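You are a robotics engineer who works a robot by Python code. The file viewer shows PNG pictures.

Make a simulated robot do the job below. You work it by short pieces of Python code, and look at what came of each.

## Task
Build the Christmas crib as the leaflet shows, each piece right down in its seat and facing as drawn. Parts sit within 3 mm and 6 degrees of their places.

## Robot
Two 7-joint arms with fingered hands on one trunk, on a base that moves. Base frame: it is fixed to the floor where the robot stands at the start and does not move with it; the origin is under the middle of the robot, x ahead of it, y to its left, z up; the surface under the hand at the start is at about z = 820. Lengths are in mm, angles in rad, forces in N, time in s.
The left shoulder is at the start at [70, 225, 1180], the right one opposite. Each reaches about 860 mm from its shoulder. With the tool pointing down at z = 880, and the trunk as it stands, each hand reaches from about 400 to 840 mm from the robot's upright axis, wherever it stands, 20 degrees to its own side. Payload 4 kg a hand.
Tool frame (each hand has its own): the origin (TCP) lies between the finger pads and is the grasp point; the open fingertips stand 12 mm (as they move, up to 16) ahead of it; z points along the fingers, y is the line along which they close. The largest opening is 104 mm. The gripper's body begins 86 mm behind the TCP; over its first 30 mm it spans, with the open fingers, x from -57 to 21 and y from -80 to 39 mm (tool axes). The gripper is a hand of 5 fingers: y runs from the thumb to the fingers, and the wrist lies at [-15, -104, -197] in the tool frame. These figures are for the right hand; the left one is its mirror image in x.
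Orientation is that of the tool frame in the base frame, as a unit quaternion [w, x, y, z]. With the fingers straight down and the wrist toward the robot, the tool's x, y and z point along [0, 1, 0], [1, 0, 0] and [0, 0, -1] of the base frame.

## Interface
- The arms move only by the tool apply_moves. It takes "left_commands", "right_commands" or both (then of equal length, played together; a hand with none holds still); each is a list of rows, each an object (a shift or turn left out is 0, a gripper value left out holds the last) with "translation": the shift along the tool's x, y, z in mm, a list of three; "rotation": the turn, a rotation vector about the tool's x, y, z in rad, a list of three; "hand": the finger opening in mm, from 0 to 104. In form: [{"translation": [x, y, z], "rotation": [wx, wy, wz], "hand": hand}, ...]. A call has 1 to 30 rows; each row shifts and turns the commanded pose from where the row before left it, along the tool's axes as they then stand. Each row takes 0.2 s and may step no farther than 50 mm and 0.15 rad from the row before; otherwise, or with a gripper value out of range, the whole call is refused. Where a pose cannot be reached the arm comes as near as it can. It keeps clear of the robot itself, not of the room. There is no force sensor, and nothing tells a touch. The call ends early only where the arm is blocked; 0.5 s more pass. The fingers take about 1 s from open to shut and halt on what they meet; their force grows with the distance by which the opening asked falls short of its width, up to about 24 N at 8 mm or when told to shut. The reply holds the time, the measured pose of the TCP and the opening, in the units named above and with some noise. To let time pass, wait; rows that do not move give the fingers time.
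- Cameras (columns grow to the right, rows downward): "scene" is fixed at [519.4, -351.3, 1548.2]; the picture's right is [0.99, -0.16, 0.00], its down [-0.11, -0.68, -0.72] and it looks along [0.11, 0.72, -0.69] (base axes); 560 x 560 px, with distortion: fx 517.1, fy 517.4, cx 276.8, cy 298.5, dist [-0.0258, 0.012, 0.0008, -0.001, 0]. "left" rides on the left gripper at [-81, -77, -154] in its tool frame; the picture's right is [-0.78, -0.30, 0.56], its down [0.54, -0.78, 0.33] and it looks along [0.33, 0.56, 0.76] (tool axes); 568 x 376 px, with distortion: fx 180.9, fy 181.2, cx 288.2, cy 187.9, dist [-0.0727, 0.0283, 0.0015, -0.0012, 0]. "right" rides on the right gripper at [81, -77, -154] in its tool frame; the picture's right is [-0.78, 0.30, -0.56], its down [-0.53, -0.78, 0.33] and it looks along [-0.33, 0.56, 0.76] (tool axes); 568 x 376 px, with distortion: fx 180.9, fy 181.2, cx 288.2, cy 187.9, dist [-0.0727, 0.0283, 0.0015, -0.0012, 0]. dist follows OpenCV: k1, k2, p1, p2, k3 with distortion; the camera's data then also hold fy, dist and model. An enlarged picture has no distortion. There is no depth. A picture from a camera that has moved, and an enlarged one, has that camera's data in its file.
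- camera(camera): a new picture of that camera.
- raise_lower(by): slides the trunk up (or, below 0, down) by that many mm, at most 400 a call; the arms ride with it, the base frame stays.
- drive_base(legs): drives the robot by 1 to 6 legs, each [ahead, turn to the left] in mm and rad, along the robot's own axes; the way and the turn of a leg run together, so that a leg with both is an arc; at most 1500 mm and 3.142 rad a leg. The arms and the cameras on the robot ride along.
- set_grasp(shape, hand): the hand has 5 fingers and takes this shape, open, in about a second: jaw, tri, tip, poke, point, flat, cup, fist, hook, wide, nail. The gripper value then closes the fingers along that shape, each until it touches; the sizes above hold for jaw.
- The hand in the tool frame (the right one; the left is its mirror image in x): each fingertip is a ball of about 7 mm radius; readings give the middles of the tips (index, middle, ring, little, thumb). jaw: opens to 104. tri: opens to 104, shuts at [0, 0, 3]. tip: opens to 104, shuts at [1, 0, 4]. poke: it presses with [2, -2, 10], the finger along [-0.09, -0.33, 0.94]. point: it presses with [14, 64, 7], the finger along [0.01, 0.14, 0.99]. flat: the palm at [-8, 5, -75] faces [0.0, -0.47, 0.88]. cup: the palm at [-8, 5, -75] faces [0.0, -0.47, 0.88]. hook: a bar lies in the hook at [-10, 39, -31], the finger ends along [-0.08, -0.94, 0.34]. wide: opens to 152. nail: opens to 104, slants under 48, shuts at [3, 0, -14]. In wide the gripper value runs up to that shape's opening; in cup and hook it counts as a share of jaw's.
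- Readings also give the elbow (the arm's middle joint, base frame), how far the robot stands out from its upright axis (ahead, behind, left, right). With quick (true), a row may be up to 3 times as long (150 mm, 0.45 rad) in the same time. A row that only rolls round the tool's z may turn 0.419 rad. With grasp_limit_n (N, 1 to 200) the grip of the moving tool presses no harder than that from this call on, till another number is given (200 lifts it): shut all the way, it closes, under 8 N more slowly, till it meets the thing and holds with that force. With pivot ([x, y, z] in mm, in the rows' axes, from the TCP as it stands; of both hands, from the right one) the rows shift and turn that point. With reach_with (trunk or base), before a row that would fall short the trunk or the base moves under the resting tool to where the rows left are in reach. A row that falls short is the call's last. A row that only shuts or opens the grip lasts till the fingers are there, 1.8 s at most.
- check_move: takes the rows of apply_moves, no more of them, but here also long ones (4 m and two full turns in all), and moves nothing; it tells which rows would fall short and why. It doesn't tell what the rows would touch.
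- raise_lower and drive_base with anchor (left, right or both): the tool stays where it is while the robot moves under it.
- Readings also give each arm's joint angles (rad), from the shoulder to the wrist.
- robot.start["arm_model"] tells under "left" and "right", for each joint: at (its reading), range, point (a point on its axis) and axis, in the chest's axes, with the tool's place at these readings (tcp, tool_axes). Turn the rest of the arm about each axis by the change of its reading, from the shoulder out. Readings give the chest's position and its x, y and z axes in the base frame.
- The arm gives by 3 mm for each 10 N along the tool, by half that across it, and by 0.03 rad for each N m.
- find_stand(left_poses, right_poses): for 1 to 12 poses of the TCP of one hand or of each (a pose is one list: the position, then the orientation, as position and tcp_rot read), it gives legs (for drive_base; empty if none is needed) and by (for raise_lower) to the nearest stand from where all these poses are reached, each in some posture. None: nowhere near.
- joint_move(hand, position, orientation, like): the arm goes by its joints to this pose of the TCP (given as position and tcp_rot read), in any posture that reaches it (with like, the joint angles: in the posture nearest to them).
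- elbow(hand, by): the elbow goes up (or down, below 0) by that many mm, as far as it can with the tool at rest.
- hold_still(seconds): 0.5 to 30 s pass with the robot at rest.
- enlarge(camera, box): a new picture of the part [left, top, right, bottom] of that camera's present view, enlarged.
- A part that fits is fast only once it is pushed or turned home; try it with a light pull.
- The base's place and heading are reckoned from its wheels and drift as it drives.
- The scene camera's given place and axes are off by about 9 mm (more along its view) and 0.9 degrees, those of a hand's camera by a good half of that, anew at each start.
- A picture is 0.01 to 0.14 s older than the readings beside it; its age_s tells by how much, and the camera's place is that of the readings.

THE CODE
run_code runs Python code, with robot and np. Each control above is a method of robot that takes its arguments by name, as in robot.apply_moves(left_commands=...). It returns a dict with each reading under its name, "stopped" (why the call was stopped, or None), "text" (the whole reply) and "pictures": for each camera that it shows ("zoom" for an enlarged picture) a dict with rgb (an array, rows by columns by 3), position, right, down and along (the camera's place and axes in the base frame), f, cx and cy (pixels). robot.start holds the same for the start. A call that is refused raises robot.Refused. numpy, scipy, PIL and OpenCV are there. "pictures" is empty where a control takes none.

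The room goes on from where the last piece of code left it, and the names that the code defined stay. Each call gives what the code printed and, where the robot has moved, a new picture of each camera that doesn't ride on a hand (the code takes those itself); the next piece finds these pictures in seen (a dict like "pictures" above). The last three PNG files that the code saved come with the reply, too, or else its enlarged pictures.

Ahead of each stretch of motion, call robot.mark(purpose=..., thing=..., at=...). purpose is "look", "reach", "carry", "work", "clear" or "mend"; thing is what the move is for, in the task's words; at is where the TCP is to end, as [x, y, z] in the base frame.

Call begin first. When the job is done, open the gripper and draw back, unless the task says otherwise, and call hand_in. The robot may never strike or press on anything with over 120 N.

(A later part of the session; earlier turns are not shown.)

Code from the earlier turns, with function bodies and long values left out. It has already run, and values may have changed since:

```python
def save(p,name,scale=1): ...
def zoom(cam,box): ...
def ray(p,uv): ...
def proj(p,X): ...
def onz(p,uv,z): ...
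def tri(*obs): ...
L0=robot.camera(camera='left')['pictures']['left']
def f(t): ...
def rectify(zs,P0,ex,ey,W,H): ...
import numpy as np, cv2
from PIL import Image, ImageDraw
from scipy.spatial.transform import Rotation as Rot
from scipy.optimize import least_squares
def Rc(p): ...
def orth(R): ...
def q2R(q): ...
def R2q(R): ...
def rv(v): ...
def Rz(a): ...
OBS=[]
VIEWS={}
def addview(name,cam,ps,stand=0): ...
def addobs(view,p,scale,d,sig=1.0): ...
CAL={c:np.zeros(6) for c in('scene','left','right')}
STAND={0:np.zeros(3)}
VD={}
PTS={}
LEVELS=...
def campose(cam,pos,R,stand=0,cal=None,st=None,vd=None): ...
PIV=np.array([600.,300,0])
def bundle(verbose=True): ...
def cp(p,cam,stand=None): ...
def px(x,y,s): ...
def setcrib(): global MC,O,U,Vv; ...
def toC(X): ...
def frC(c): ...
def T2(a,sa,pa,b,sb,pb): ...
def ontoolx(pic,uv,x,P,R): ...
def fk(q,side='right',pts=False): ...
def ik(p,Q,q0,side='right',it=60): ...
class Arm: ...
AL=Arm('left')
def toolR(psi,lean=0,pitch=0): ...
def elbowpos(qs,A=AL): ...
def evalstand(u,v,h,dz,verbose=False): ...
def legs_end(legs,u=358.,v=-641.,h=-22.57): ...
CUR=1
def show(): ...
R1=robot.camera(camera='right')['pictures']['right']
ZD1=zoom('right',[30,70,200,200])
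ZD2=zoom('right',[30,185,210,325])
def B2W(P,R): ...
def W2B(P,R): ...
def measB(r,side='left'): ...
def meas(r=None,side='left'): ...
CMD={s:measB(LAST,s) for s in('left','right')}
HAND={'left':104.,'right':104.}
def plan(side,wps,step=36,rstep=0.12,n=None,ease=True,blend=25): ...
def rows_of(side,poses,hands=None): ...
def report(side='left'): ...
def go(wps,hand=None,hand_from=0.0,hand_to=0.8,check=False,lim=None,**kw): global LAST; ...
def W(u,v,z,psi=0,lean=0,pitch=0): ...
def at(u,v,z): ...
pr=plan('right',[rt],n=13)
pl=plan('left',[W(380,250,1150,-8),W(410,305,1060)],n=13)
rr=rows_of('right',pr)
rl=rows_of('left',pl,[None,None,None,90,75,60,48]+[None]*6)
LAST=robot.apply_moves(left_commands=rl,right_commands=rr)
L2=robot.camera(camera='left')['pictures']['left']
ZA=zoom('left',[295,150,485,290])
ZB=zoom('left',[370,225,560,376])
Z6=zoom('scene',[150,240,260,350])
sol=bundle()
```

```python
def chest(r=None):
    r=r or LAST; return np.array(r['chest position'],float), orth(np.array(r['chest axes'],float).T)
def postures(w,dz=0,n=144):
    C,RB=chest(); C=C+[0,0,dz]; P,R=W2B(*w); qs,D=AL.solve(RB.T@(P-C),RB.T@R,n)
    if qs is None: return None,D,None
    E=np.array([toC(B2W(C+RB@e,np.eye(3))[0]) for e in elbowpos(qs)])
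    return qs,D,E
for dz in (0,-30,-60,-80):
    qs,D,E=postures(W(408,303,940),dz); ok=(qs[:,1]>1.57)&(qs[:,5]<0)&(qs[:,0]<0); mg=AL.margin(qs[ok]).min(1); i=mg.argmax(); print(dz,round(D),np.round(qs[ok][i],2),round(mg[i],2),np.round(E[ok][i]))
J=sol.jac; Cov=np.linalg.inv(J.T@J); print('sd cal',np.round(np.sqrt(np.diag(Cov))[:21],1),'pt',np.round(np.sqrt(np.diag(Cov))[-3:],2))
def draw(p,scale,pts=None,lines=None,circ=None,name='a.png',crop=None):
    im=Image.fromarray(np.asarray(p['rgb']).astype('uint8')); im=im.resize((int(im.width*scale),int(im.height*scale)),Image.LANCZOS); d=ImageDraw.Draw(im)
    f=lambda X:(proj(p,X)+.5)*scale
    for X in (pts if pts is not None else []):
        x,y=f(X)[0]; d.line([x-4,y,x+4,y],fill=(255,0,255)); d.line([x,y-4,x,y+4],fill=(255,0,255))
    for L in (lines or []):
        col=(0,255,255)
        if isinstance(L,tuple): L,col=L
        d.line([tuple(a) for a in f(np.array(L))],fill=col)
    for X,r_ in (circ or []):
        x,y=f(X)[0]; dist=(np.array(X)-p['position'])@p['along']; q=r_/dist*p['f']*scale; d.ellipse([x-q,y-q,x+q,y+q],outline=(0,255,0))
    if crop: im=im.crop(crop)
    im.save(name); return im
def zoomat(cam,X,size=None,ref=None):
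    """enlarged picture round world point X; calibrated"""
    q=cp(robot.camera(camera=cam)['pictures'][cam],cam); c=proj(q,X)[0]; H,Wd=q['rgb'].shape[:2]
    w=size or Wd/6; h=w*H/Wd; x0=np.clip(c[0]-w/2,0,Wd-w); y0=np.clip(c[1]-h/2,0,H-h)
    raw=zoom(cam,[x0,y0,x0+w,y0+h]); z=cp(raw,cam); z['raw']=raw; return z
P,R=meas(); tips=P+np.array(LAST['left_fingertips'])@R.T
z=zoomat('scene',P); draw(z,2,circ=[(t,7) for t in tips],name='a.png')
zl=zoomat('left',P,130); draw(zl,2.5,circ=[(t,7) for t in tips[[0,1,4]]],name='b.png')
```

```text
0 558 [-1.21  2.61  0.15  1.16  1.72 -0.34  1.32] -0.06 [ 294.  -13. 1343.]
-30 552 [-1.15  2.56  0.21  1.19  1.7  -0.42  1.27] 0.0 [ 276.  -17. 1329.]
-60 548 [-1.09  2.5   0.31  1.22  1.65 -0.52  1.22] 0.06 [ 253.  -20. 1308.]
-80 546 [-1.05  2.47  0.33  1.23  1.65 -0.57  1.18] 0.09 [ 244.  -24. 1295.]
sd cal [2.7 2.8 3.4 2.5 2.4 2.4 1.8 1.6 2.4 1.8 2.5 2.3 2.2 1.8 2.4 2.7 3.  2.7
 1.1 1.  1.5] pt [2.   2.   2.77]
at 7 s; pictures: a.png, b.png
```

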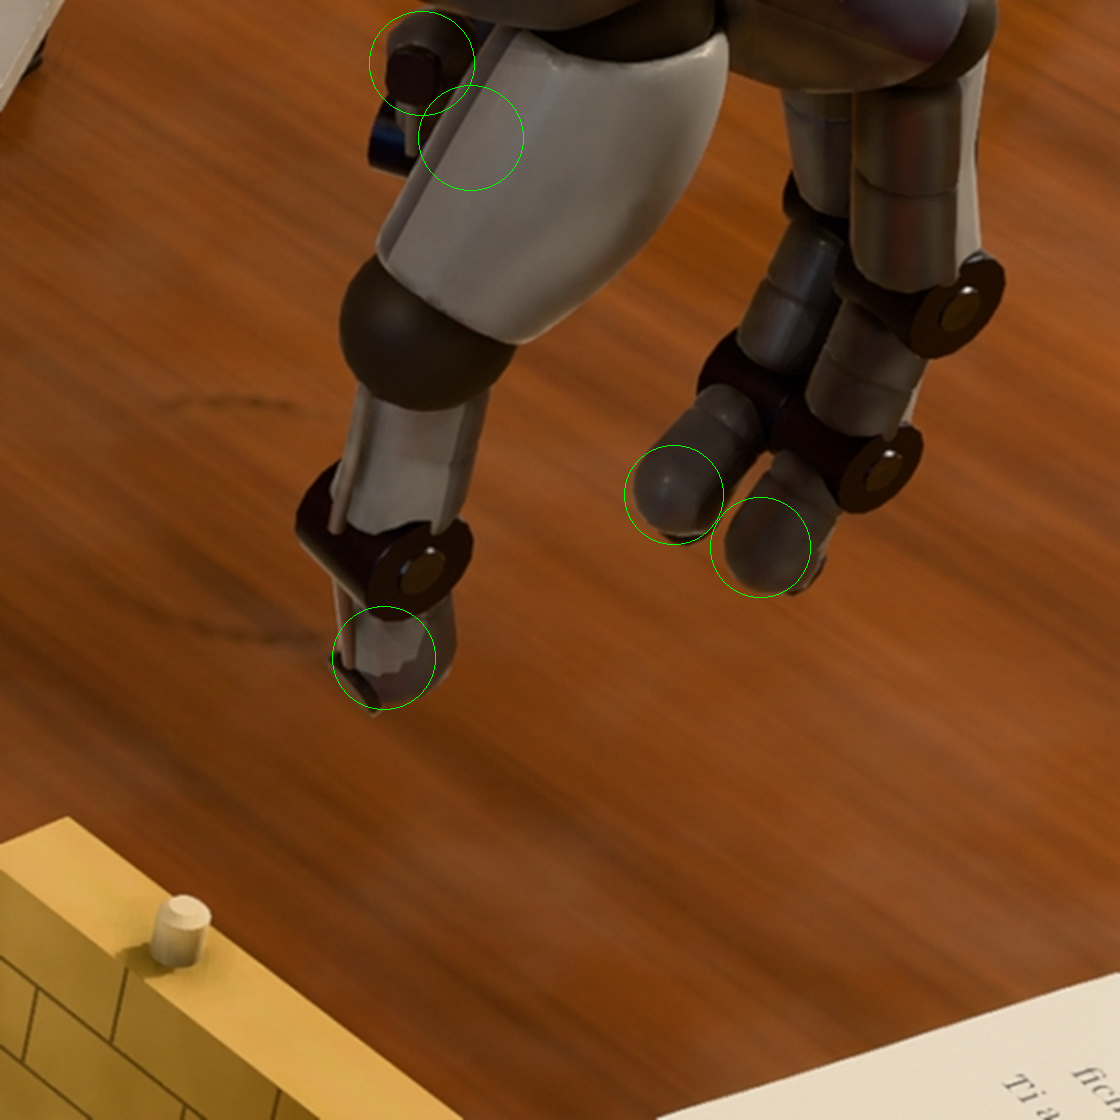

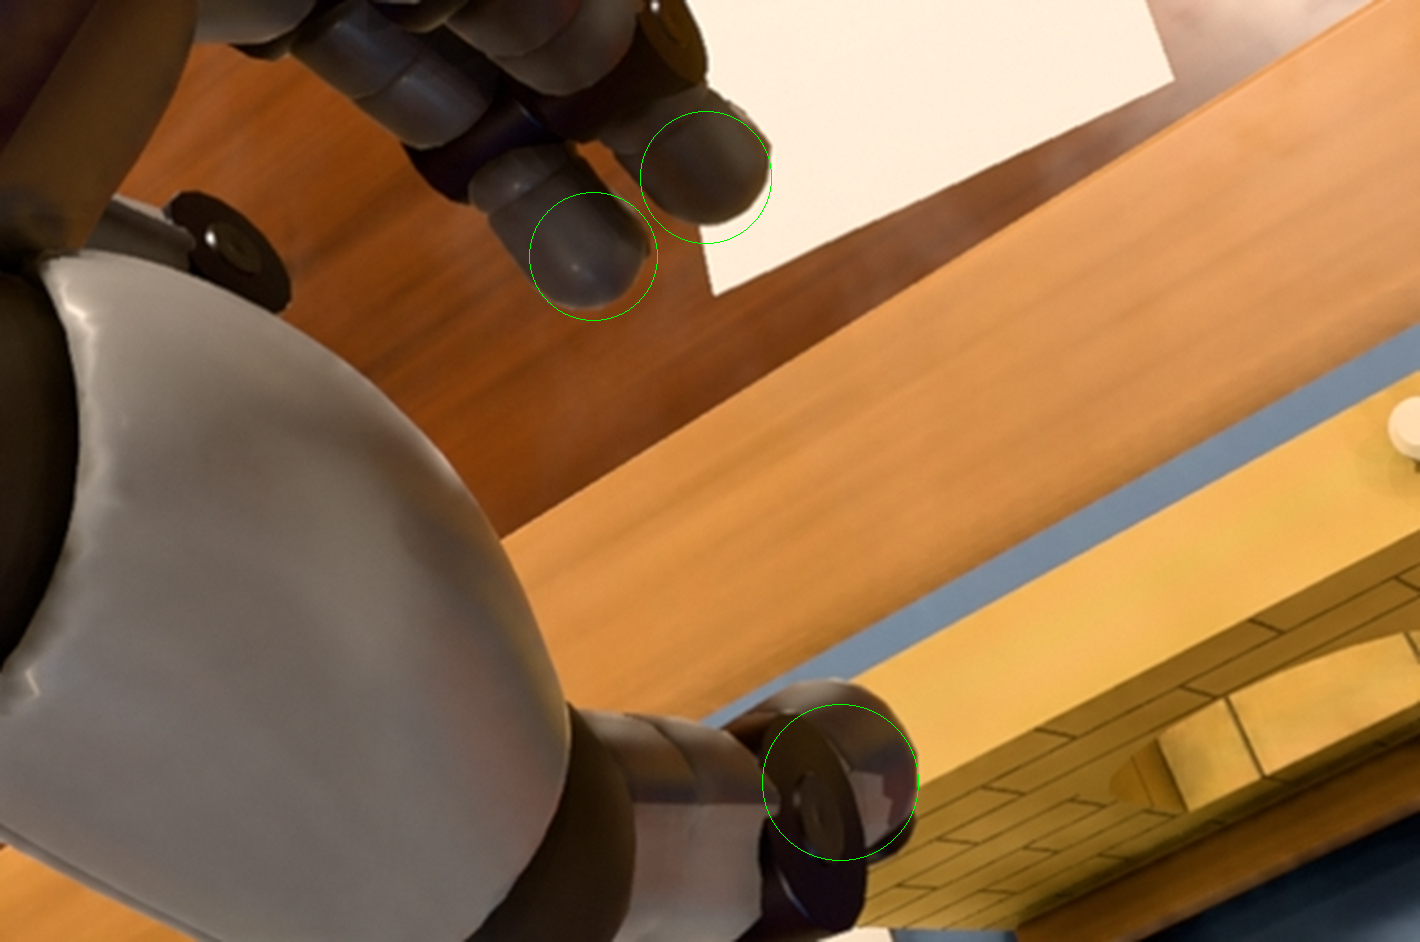

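```python
TOOLP={}
src=r'''
def bundle(verbose=True):
    from collections import Counter
    from scipy.sparse import lil_matrix
    cnt=Counter(k[1] for k in {(o[0],o[1]) for o in OBS})
    names=sorted(k for k in cnt if cnt[k]>=2 or k in TOOLP)
    obs=[o for o in OBS if o[1] in names]
    vs=[v for v in VIEWS if VIEWS[v]['cam']!='scene']; sts=[s for s in STAND if s!=0]
    for k in names:
        if k in TOOLP and k not in PTS: PTS[k]=B2W(TOOLP[k][1],np.eye(3))[0]
        if k not in PTS:
            A=np.zeros((3,3));b=np.zeros(3)
            for v,n,xy,s in obs:
                if n==k:
                    V=VIEWS[v];P,Q=campose(V['cam'],V['pos'],V['R'],V['stand']); d=Q@np.r_[xy,1]; d/=np.linalg.norm(d); M=np.eye(3)-np.outer(d,d);A+=M;b+=M@P
            PTS[k]=np.linalg.solve(A,b)
    cams=['scene','left','right']
    x0=np.concatenate([CAL[c] for c in cams]+[STAND[s] for s in sts]+[VD.get(v,np.zeros(6)) for v in vs]+[PTS[k] for k in names])
    idx={k:i for i,k in enumerate(names)}
    byv={v:(np.array([idx[o[1]] for o in obs if o[0]==v],int),np.array([o[2] for o in obs if o[0]==v]).reshape(-1,2),np.array([o[3] for o in obs if o[0]==v])) for v in VIEWS}
    def unpack(x):
        cal={c:x[6*i:6*i+6] for i,c in enumerate(cams)}; n=18
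        st={0:np.zeros(3)}
        for s in sts: st[s]=x[n:n+3]; n+=3
        vd={}
        for v in vs: vd[v]=x[n:n+6]; n+=6
        return cal,st,vd,x[n:].reshape(-1,3)
    def res(x):
        cal,st,vd,X=unpack(x); out=[]
        for v,V in VIEWS.items():
            ii,xy,sg=byv[v]
            if len(ii)==0: continue
            P,Q=campose(V['cam'],V['pos'],V['R'],V['stand'],cal,st,vd.get(v))
            c=(X[ii]-P)@Q
            out.append(((c[:,:2]/c[:,2:]-xy)/sg[:,None]).ravel())
        out.append(cal['scene']/np.array([5,5,10,9,9,9]))
        for c in cams[1:]: out.append(cal[c]/np.array([3,3,5,5,5,5]))
        for s in sts: out.append(st[s]/np.array([10,10,20]))
        for v in vs: out.append(vd[v]/np.array([.5,.5,.5,1.5,1.5,1.5]))
        for L in LEVELS:
            ii=[idx[k] for k in L if k in idx]
            if len(ii)>1: out.append((X[ii,2]-X[ii,2].mean())/0.15)
        for k,(v,PB) in TOOLP.items():
            V=VIEWS[v]; s=st[V['stand']]; d=vd[v]
            Y=V['pos']+d[:3]+rv(d[3:]/1000)@(PB-V['pos']); Y=Rz(s[2]/1000)@(Y-PIV)+PIV+np.r_[s[:2],0]
            out.append((X[idx[k]]-Y)/0.7)
        return np.concatenate(out)
    sol=least_squares(res,x0,loss='soft_l1',f_scale=2,x_scale='jac',ftol=1e-6,xtol=1e-7)
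    cal,st,vd,X=unpack(sol.x); CAL.update(cal); STAND.update(st); VD.update(vd)
    for k in names: PTS[k]=X[idx[k]].copy()
    r=res(sol.x); n=0
    for v in VIEWS:
        ii=byv[v][0]
        if len(ii)==0: continue
        e=r[n:n+2*len(ii)].reshape(-1,2); n+=2*len(ii)
        if verbose: print(v,len(ii),'rms',np.round(np.sqrt((e**2).mean()),2),[(names[i],np.round(q,1).tolist()) for i,q in zip(ii,e) if np.abs(q).max()>2], np.round(vd.get(v,0),1))
    if verbose:
        for c in cams: print(c,np.round(CAL[c],1))
        print({s:np.round(STAND[s],1) for s in STAND})
    return sol
'''
exec(src)
CAMT=np.array([-81,-77,-154.]); 
def tool_from_cam(p):
    Rt=orth(Rc(p))@RCT.T; return np.array(p['position'])-Rt@CAMT,Rt
RCT=q2R([0,.70711,.70711,0]).T@orth(Rc(L0))
PB,RBt=tool_from_cam(L2); print(PB,measB(LAST)[0],np.round(RCT,3))
PB,RBt=measB(LAST)
TOOLP['i2']=('L2',PB+RBt@[-8.3,30.9,3.8]); TOOLP['m2t']=('L2',PB+RBt@[8,30.8,4.1])
addobs('S',z['raw'],2,dict(i2=(768,548),m2t=(677,493)),sig=1.5); addobs('L2',zl['raw'],2.5,dict(i2=(707,163),m2t=(587,247)),sig=2)
sol=bundle(); setcrib(); show(); print()
LAST=robot.raise_lower(by=-80); CMD['left']=(CMD['left'][0]-[0,0,80],CMD['left'][1]); CMD['right']=(CMD['right'][0]-[0,0,80],CMD['right'][1]); report()
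L3=robot.camera(camera='left')['pictures']['left']
ZA=zoom('left',[280,130,480,290]); save(ZA,'a.png',2.5)
```

```text
[ 887.02925327  317.23478141 1057.1774419 ] [ 887.7  317.7 1058.7] [[-0.776  0.535  0.334]
 [-0.297 -0.777  0.555]
 [ 0.557  0.332  0.761]]
S 54 rms 0.48 [] 0
L0 45 rms 0.39 [] [-0.   0.1 -0.2 -0.   0.4  0.2]
R0 21 rms 0.51 [] [ 0.  -0.1 -0.1 -0.7  0.4 -0.1]
L1 45 rms 0.41 [] [ 0.1 -0.2  0.5 -0.4 -0.6  0.2]
R1 18 rms 0.43 [] [-0.   0.2  0.   0.6 -0.4  0.2]
L2 12 rms 0.42 [] [-0.1  0.  -0.2  0.4 -0.1 -0.4]
scene [-4.  -5.6 10.2 -4.5 -5.1  1.9]
left [-0.9 -1.3 -3.3  2.3 -2.9 -2.9]
right [-3.1  2.2  2.8 -0.7 -0.4 -1. ]
{0: array([0., 0., 0.]), 1: array([ 2. , -3.9, -4. ])}
b1 [ 439.4 -110.2  849.2]; b2 [ 441.2 -136.3  849.2]; b3 [ 616.8 -123.5  849.2]; b4 [614.8 -97.9 849.2]; bhL [ 463.2 -121.7  849.2]; bhR [ 593.1 -112.4  849.2]; ch1 [510.  155.7 891.7]; ch2 [510.2 129.7 891.7]; ch3 [535.8 129.7 891.6]; ch4 [535.7 156.  891.7]; chH [523.  142.8 891.7]; colA [357.6 122.3 949.7]; colB [327.7 191.9 949.7]; cyp [384.3 211.  956. ]; dome [388.2 -86.8 887.5]; fou [597.7 -16.9 879.9]; i2 [ 418.3  335.  1054.8]; m1 [455.1  32.1 860.9]; m2 [468.5 -19.5 860.8]; m2t [ 401.4  334.7 1054.5]; m3 [500.5 -11.3 860.9]; m4 [487.4  40.  860.9]; matBR [646.3 361.6 831.9]; pColL [-64.6   0.  865. ]; pColR [ 64.6  -0.  865. ]; pFou [ 99.6 -59.7 865. ]; pManL [-15.   44.8 865. ]; pManR [ 14.9  44.8 865. ]; pStL [144.2   7.6 865. ]; pStR [164.3   7.6 865. ]; pToL [171.   91.  899.8]; pToR [197.1  90.8 899.8]; pTree [206.9 -59.4 865. ]; sandFR [ 88.2 -19.8 856.3]; st1 [291.9  83.7 867.4]; st2 [300.  126.7 867.4]; st3 [316.8 123.4 867.4]; st4 [309.2  81.1 867.4]; tow1 [301.5  44.5 911.3]; tow2 [301.6  -9.1 911.3]; tow3 [355.   -8.7 911.2]; tow4 [354.9  44.4 911.3]; towP [328.   17.9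 919.3]; wBL [322.6 312.  956.2]; wBR [492.6 311.9 956.2]; wFL [322.1 294.6 956.2]; wFR [492.9 294.3 956.2]; wFRb [492.1 293.8 831.9]; wpL [357.5 302.4 964.3]; wpR [457.6 302.8 964.3]; 
left TCP [408.5 304.  980.1] err [ 0.4 -0.1  0.1] rot err(mrad) [ 1. -4. -2.] w 47.5 q [-1.03  2.37  0.54  1.24  1.56 -0.74  1.1 ] elbow [ 208.  -26. 1290.] chest z 1182.8 stop None
at 9 s; pictures: scene, a.png
```

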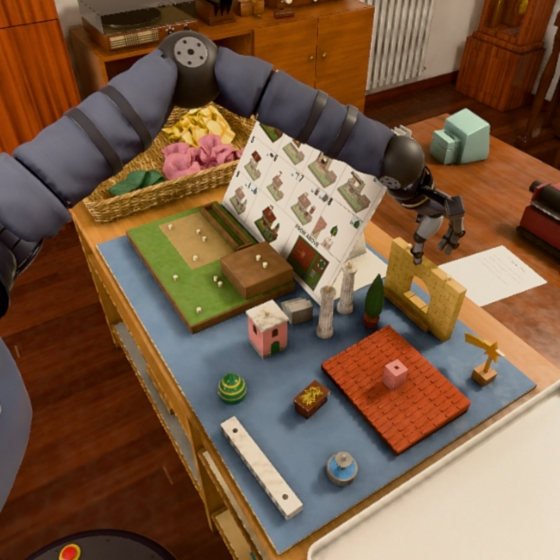

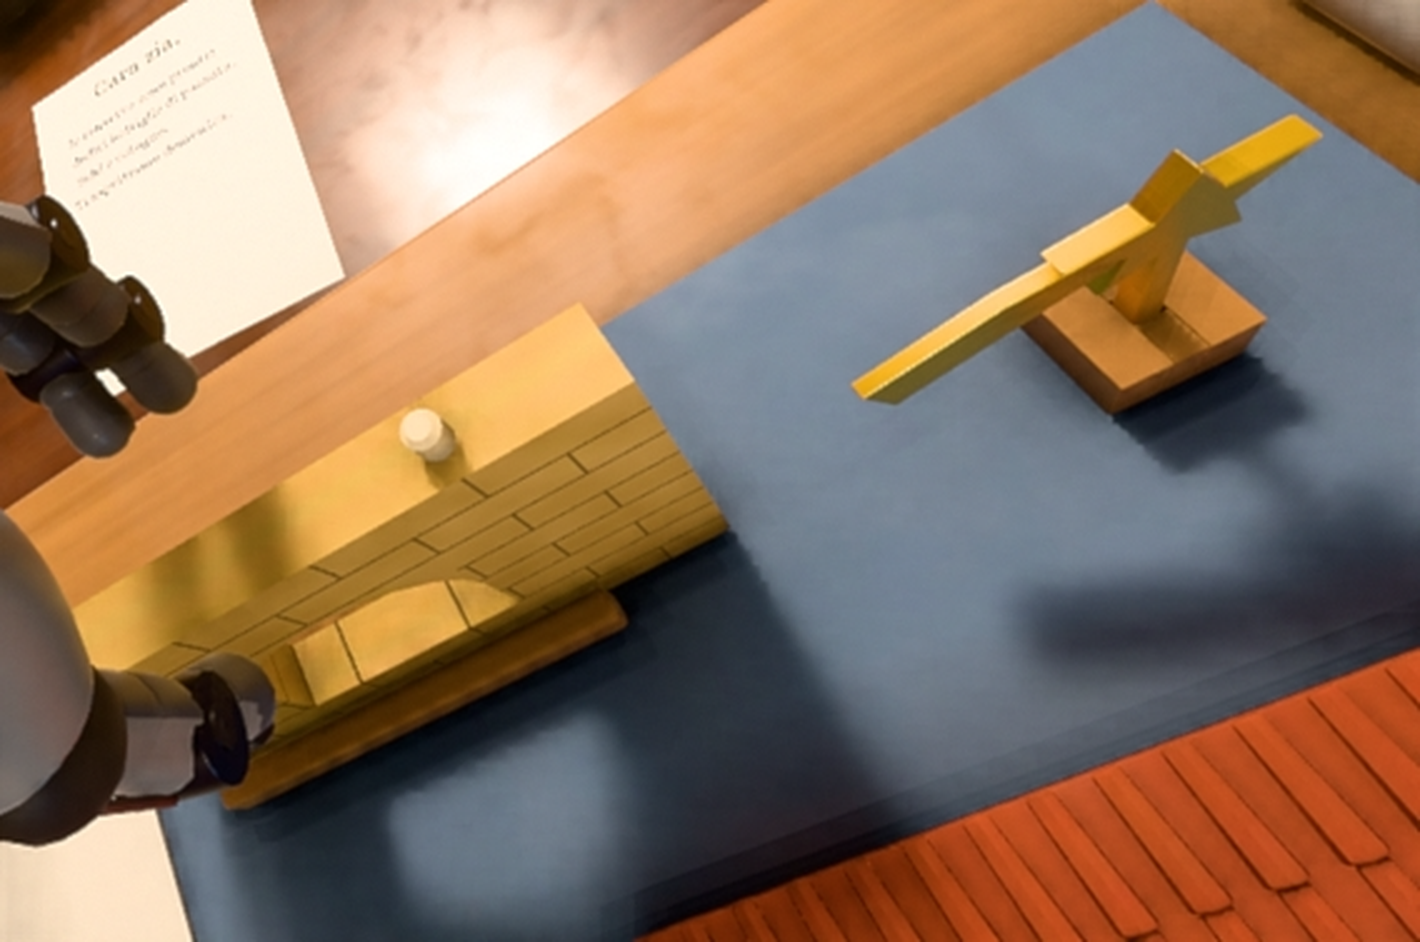

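```python
def addviewL(name,pic):
    # average the picture's pose with the last reading
    P,R=measB(LAST); q=dict(position=P+R@CAMT); Q=R@RCT; q['right'],q['down'],q['along']=Q.T
    addview(name,'left',[pic,q],CUR)
addviewL('L3',L3)
addobs('L3',ZA,2.5,dict(wpR=(421,428),wBR=(581,304),wFR=(635,380),wFRb=(730,529),matBR=(1155,1)))
sol=bundle(); setcrib()
wc=toC((PTS['wpL']+PTS['wpR'])/2); print(wc, toC(PTS['wFR']),toC(PTS['wFRb']))
go([W(wc[0],wc[1],940)],step=14)
def grip(w,lim=None):
    global LAST
    ex={} if lim is None else dict(grasp_limit_n=lim)
    LAST=robot.apply_moves(left_commands=[dict(hand=w)],**ex); HAND['left']=w; report(); print(LAST['left_fingertips'])
grip(0,20)
ZA=zoom('left',[260,130,460,290]); save(ZA,'a.png',2.5)
z=zoomat('scene',frC([408,303,910]),130); 
def box(u0,u1,v0,v1,z0,z1,T=None):
    c=[[u0,v0],[u1,v0],[u1,v1],[u0,v1],[u0,v0]]; f=T or frC
    return [[f([a,b,z0]) for a,b in c],[f([a,b,z1]) for a,b in c]]+[[f([a,b,z0]),f([a,b,z1])] for a,b in c[:4]]
draw(z,2,pts=[PTS[k] for k in ('wFL','wFR','wBL','wBR','wFRb','wpL','wpR')],name='b.png')
```

```text
S 54 rms 0.49 [] 0
L0 45 rms 0.4 [] [ 0.   0.1 -0.2 -0.1  0.4  0.3]
R0 21 rms 0.51 [] [ 0.  -0.2 -0.1 -0.8  0.4 -0.1]
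L1 45 rms 0.41 [] [ 0.2 -0.2  0.5 -0.2 -0.7  0.3]
R1 18 rms 0.43 [] [-0.   0.2  0.   0.7 -0.5  0.2]
L2 12 rms 0.38 [] [ 0.1  0.4  0.1  0.9 -0.9 -0.3]
L3 5 rms 0.31 [] [-0.3 -0.4 -0.3 -0.4  0.8  0. ]
scene [-3.7 -5.5 11.5 -3.8 -5.2  0.7]
left [-0.4 -1.2 -3.   2.4 -4.9 -3.4]
right [-3.7  1.7  3.3  0.8 -0.7 -0.8]
{0: array([0., 0., 0.]), 1: array([ 1.6, -3.7, -4.2])}
[407.34026649 302.34210833 964.62335941] [492.47869466 293.95197748 956.5582458 ] [491.67360974 293.58836062 832.3012345 ]
left TCP [408.3 302.6 938.5] err [ 0.9  0.2 -1.5] rot err(mrad) [ 1. -2. -7.] w 47.5 q [-1.11  2.38  0.52  1.23  1.5  -0.67  1.18] elbow [ 219.  -21. 1275.] chest z 1182.8 stop None
left TCP [408.4 302.6 938.7] err [ 1.1  0.3 -1.3] rot err(mrad) [ 1. -2. -7.] w 11.7 q [-1.11  2.38  0.52  1.23  1.5  -0.67  1.18] elbow [ 219.  -21. 1275.] chest z 1182.8 stop None
[[-8.1, 11.1, 4.1], [9.0, 10.4, 3.3], [24.8, -7.0, -59.7], [36.1, -7.5, -65.8], [0.2, -16.3, 3.0]]
at 12 s; pictures: scene, a.png, b.png
```

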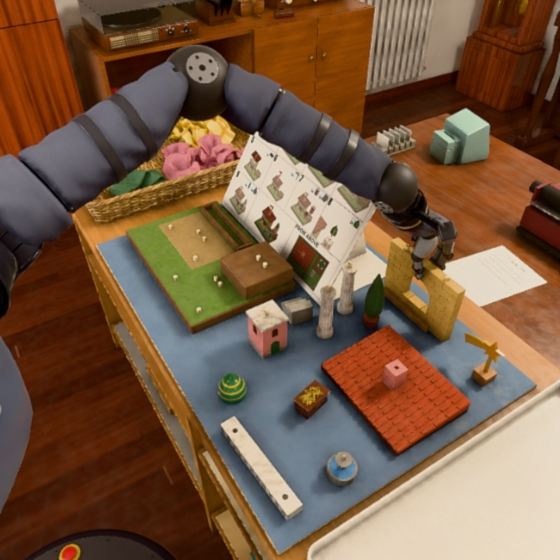

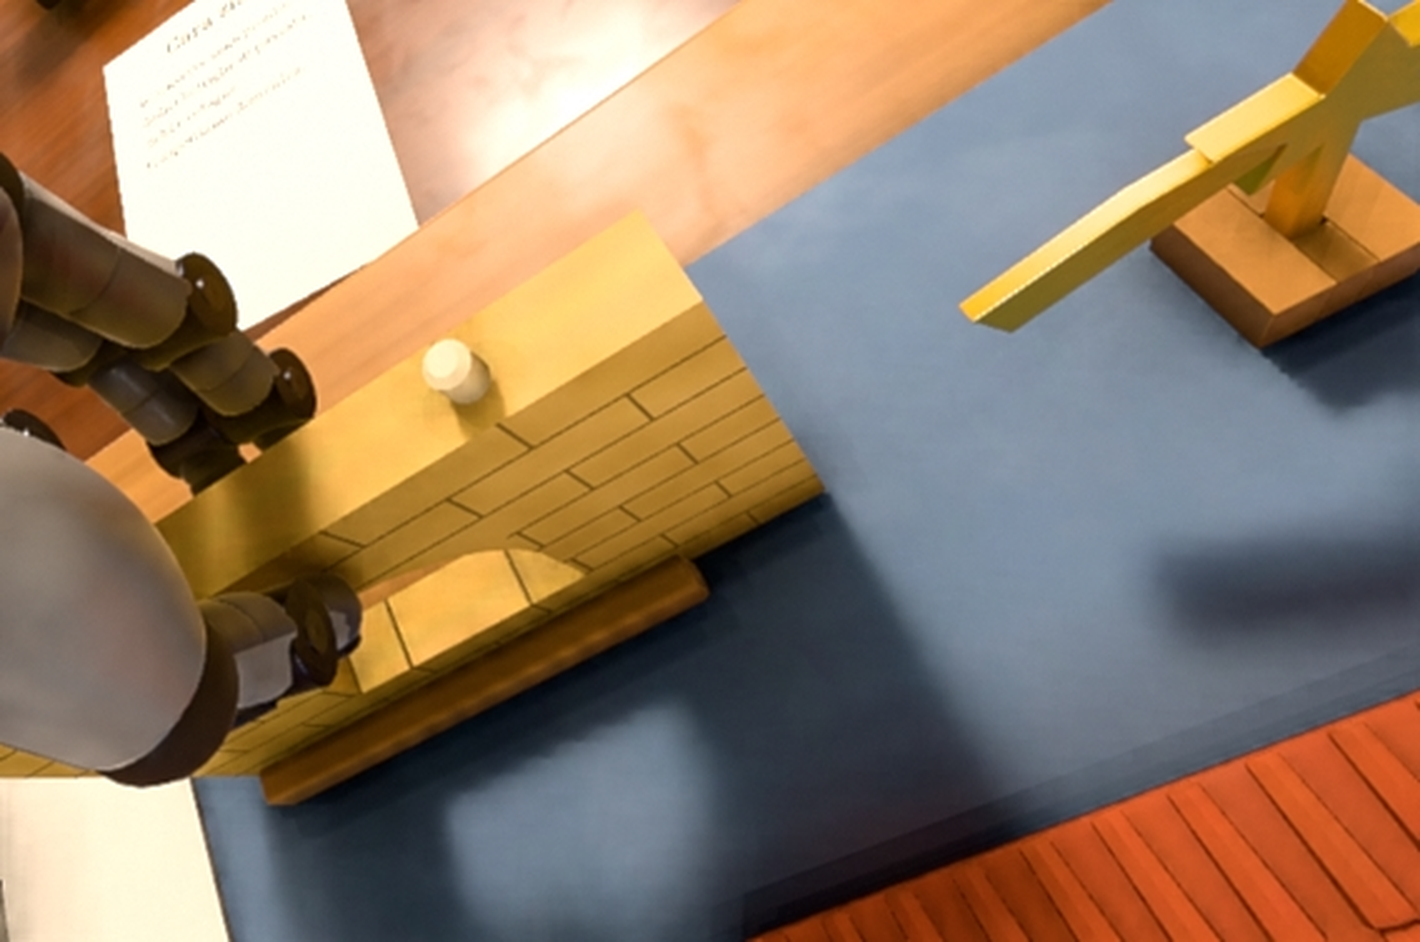

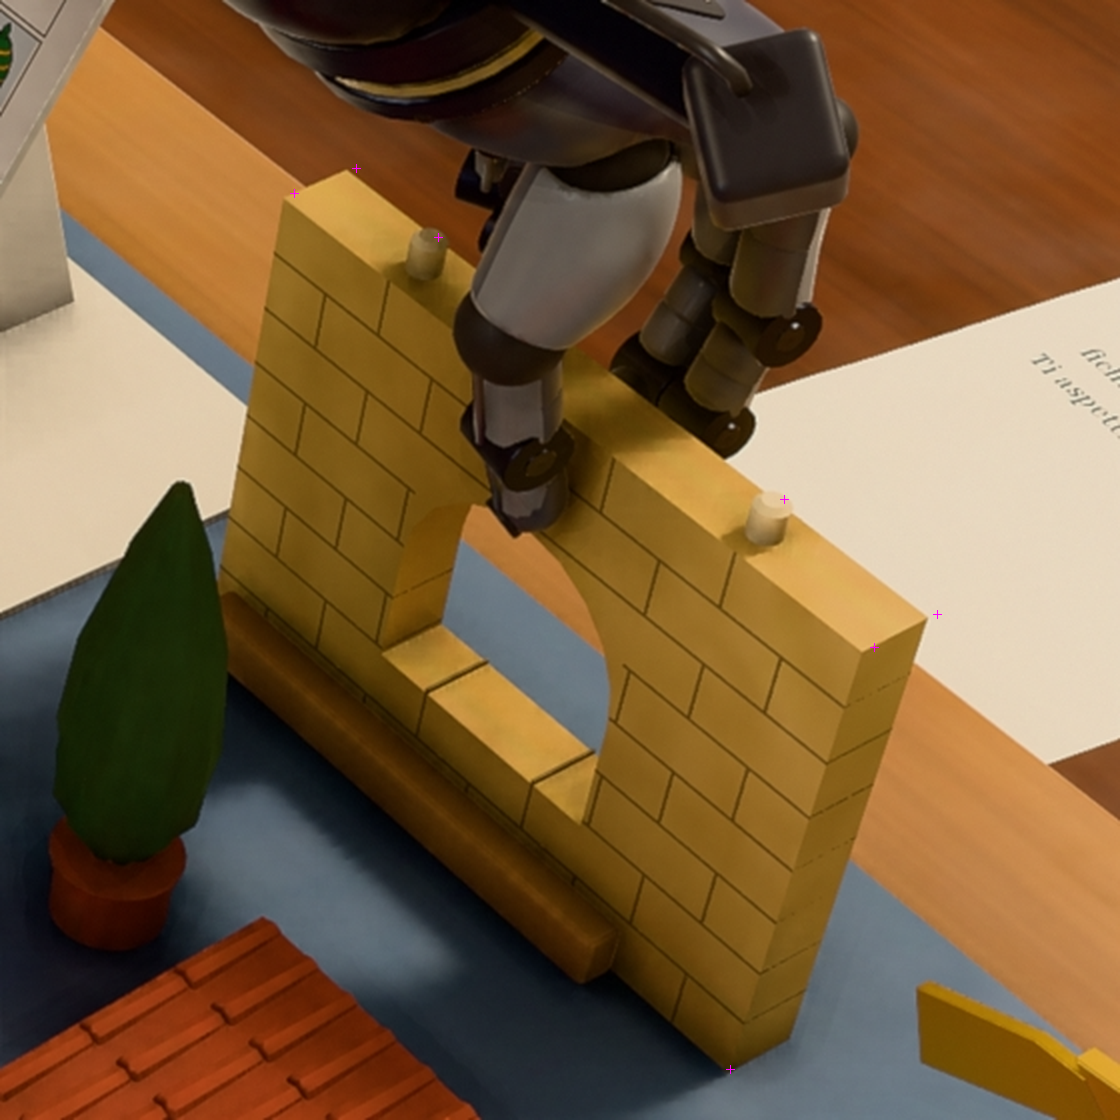

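```python
robot.mark(purpose='carry',thing='wall',at=at(0,105,963))
def trunk(by):
    global LAST
    LAST=robot.raise_lower(by=by)
    for s in CMD: CMD[s]=(CMD[s][0]+[0,0,by],CMD[s][1])
    report()
trunk(80)
path=[W(407,295,1085),W(395,170,1095),W(150,106,1075),W(0,106,1050),W(0,106,995)]
print(go(path,check=True,step=34))
z=zoomat('scene',frC([408,303,990]),130); save(z,'b.png',2)
ZA=zoom('left',[260,130,460,290]); save(ZA,'a.png',2.5)
```

```text
left TCP [ 409.5  302.9 1018.5] err [ 2.2  0.6 -1.5] rot err(mrad) [ 1. -2. -7.] w 11.4 q [-1.1   2.38  0.52  1.23  1.51 -0.67  1.18] elbow [ 217.  -21. 1356.] chest z 1260.2 stop None
every row is in reach
left fingertips at the last pose, as now bent (base frame): [[561.0, 614.0, 990.0], [554.0, 630.0, 990.0], [534.0, 639.0, 1060.0], [528.0, 650.0, 1064.0], [533.0, 611.0, 991.0]]
at 14 s; pictures: scene, b.png, a.png
```

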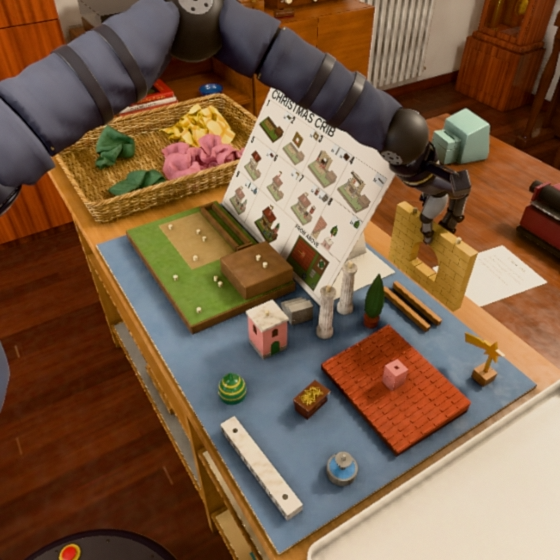

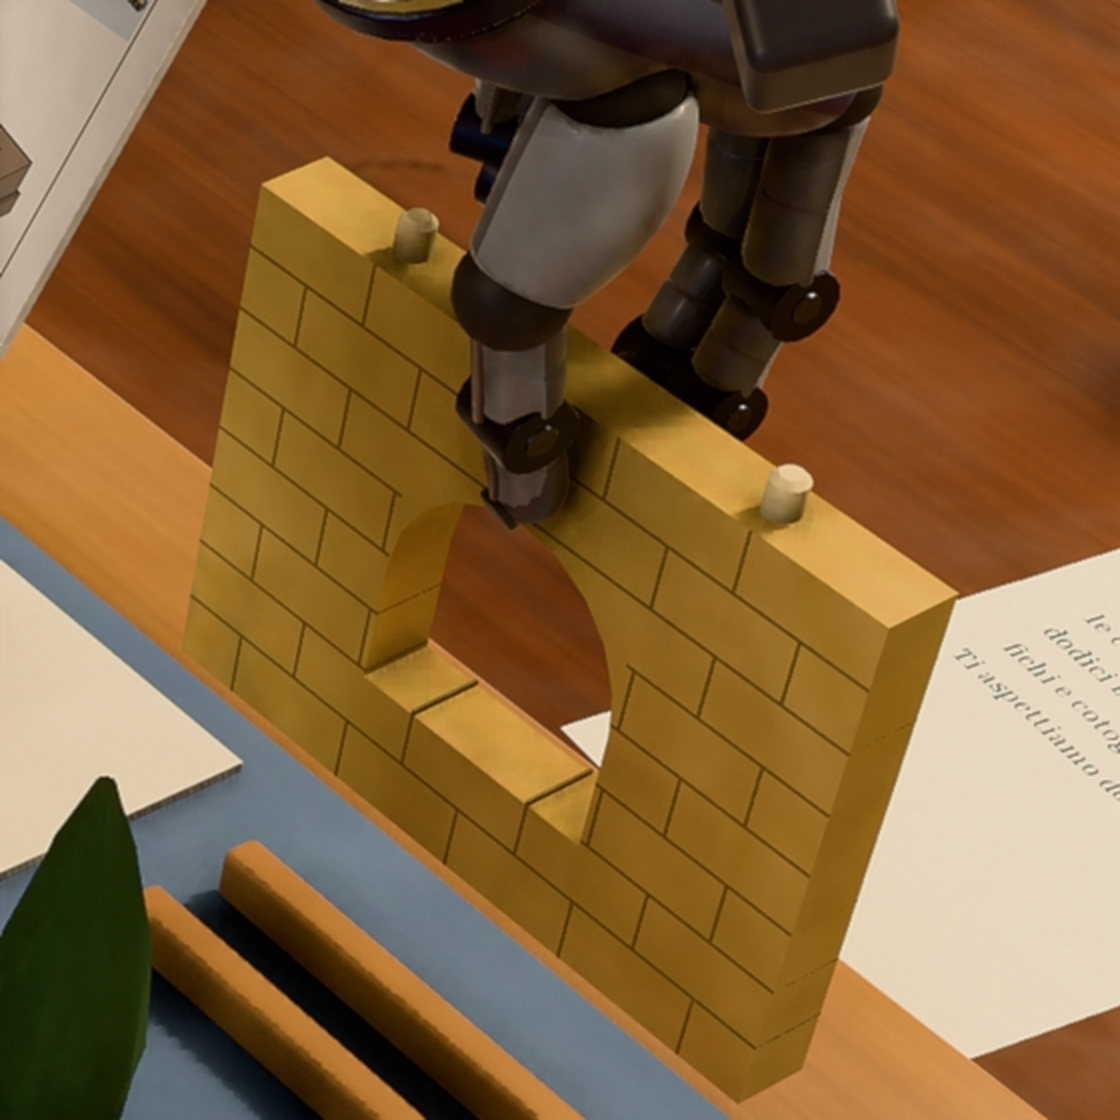

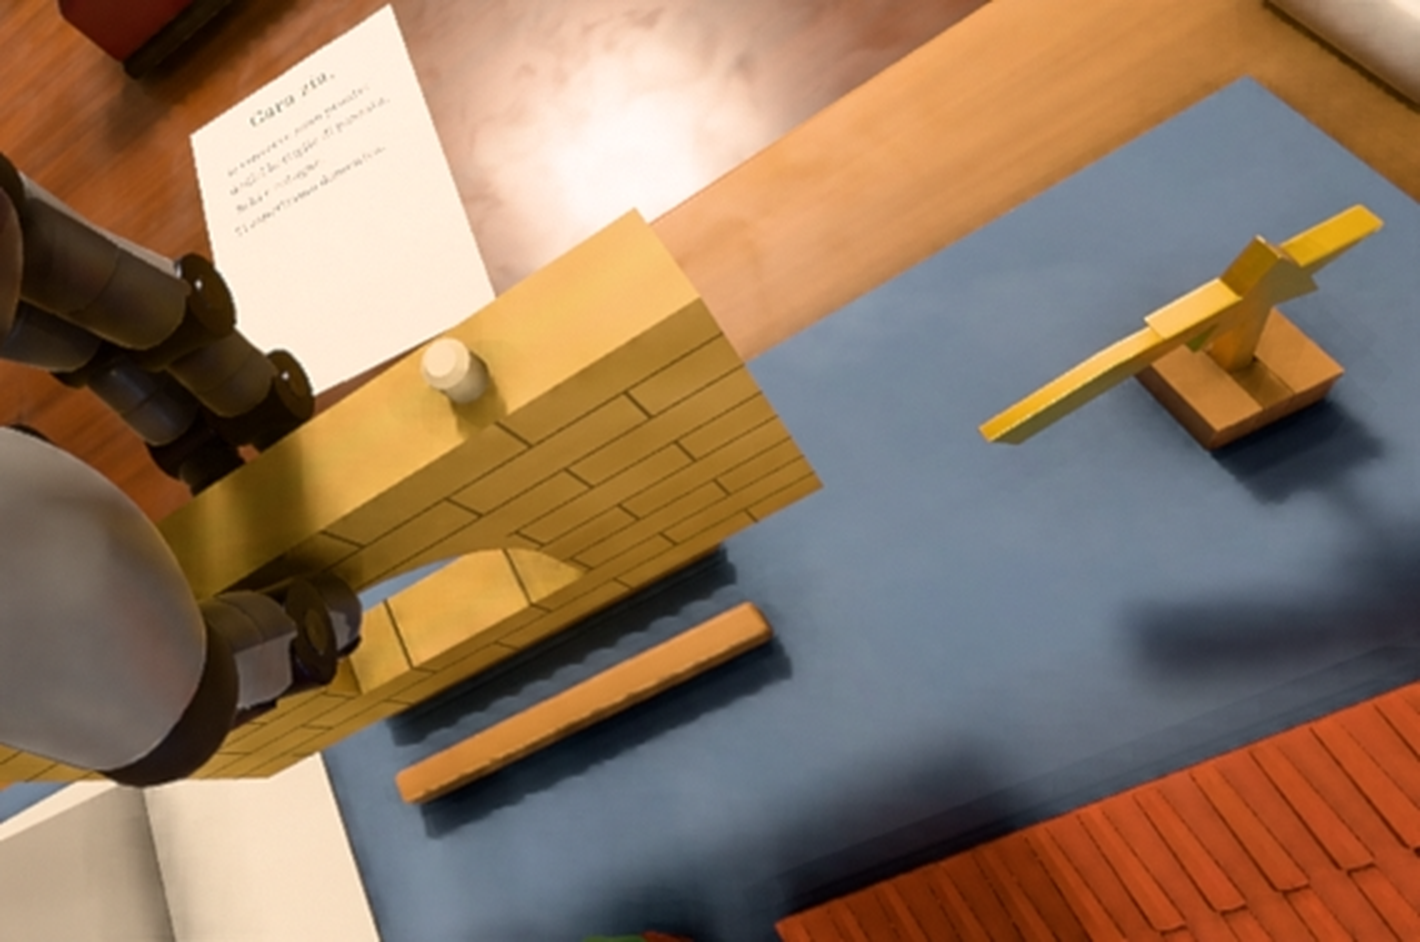

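```python
def fitpose(model,obs,P0,R0,prior=None,verbose=True):
    """obs: list of (calibrated pic, scale, {name:(x,y)}); returns world pose"""
    def res(x):
        P=P0+x[:3]; R=rv(x[3:]/1000)@R0; out=[]
        for pic,s,d in obs:
            X=np.array([P+R@np.array(model[k],float) for k in d]); uv=np.array([px(*d[k],s) for k in d])
            dist=(X-pic['position'])@pic['along']
            out.append(((proj(pic,X)-uv)*(dist/pic['f'])[:,None]).ravel())
        if prior is not None: out.append(x/np.array(prior)*0.3)
        return np.concatenate(out)
    s=least_squares(res,np.zeros(6)); P=P0+s.x[:3]; R=rv(s.x[3:]/1000)@R0
    if verbose: print('fit',np.round(toC(P),1),'rot deg',np.round(np.degrees(Rot.from_matrix(MC.T@R).as_rotvec()),2),'res mm',np.round(s.fun,1))
    return P,R
def toolpose(pic):
    """tool pose (world) that belongs to a raw left picture"""
    return B2W(*tool_from_cam(pic))
Lw,Tw,Hw=170.5,17.7,124.3
WM=dict(FL=(-Lw/2,-Tw/2,Hw),BL=(-Lw/2,Tw/2,Hw),FR=(Lw/2,-Tw/2,Hw),BR=(Lw/2,Tw/2,Hw),FRb=(Lw/2,-Tw/2,0),FLb=(-Lw/2,-Tw/2,0),BRb=(Lw/2,Tw/2,0),pR=(50,0,Hw+8.1),pL=(-50,0,Hw+8.1))
so=(z,2,dict(FL=(262,185),BL=(327,156),FR=(888,630),BR=(957,594),FRb=(740,1104),FLb=(181,651),BRb=(803,1068),pR=(792,474),pL=(420,218)))
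lo=(cp(ZA,'left'),2.5,dict(BR=(637,208),FR=(700,297),FRb=(823,487),FLb=(268,779),pR=(444,360)))
P0=frC([408,300,912])
fitpose(WM,[so],P0,MC); Pw,Rw=fitpose(WM,[lo],P0,MC); Pw2,Rw2=fitpose(WM,[so,lo],P0,MC)
Pt,Rt=toolpose(ZA); print(toC(Pt))
HELD=(Rt.T@(Pw2-Pt),Rt.T@Rw2); print(np.round(HELD[0],1), np.round(Rt.T@(Pw-Pt),1))
ZS=zoomat('scene',frC([0,104,860])); draw(ZS,2.4,lines=box(-86.5,86.5,94,114,857,868),name='a.png'); save(ZS,'b.png',2.4)
```

```text
fit [406.4 302.2 911.6] rot deg [ 0.97 -0.02  0.18] res mm [-0.1 -0.2 -0.1  0.3  0.3 -0.5  0.2 -0.1 -0.1 -0.   0.2 -0.4 -0.1  0.4
 -0.3  0.3 -0.2  0.3]
fit [405.3 302.1 909.6] rot deg [0.72 0.28 0.54] res mm [-0.1  0.  -0.1 -0.3  0.1  0.  -0.1 -0.   0.2  0.2]
fit [406.1 302.  911.4] rot deg [0.9  0.06 0.28] res mm [-0.3 -0.2 -0.3  0.3  0.2 -0.4  0.1  0.  -0.4 -0.  -0.2 -0.5 -0.4  0.4
 -0.4  0.4 -0.4  0.3 -0.  -0.5 -0.  -0.5  0.7 -0.4 -0.5 -0.7 -0.2  0. ]
[ 408.12663625  301.55664472 1016.67792354]
[  2.2   0.6 105.3] [  2.9   0.7 107.1]
at 14 s; pictures: a.png, b.png
```

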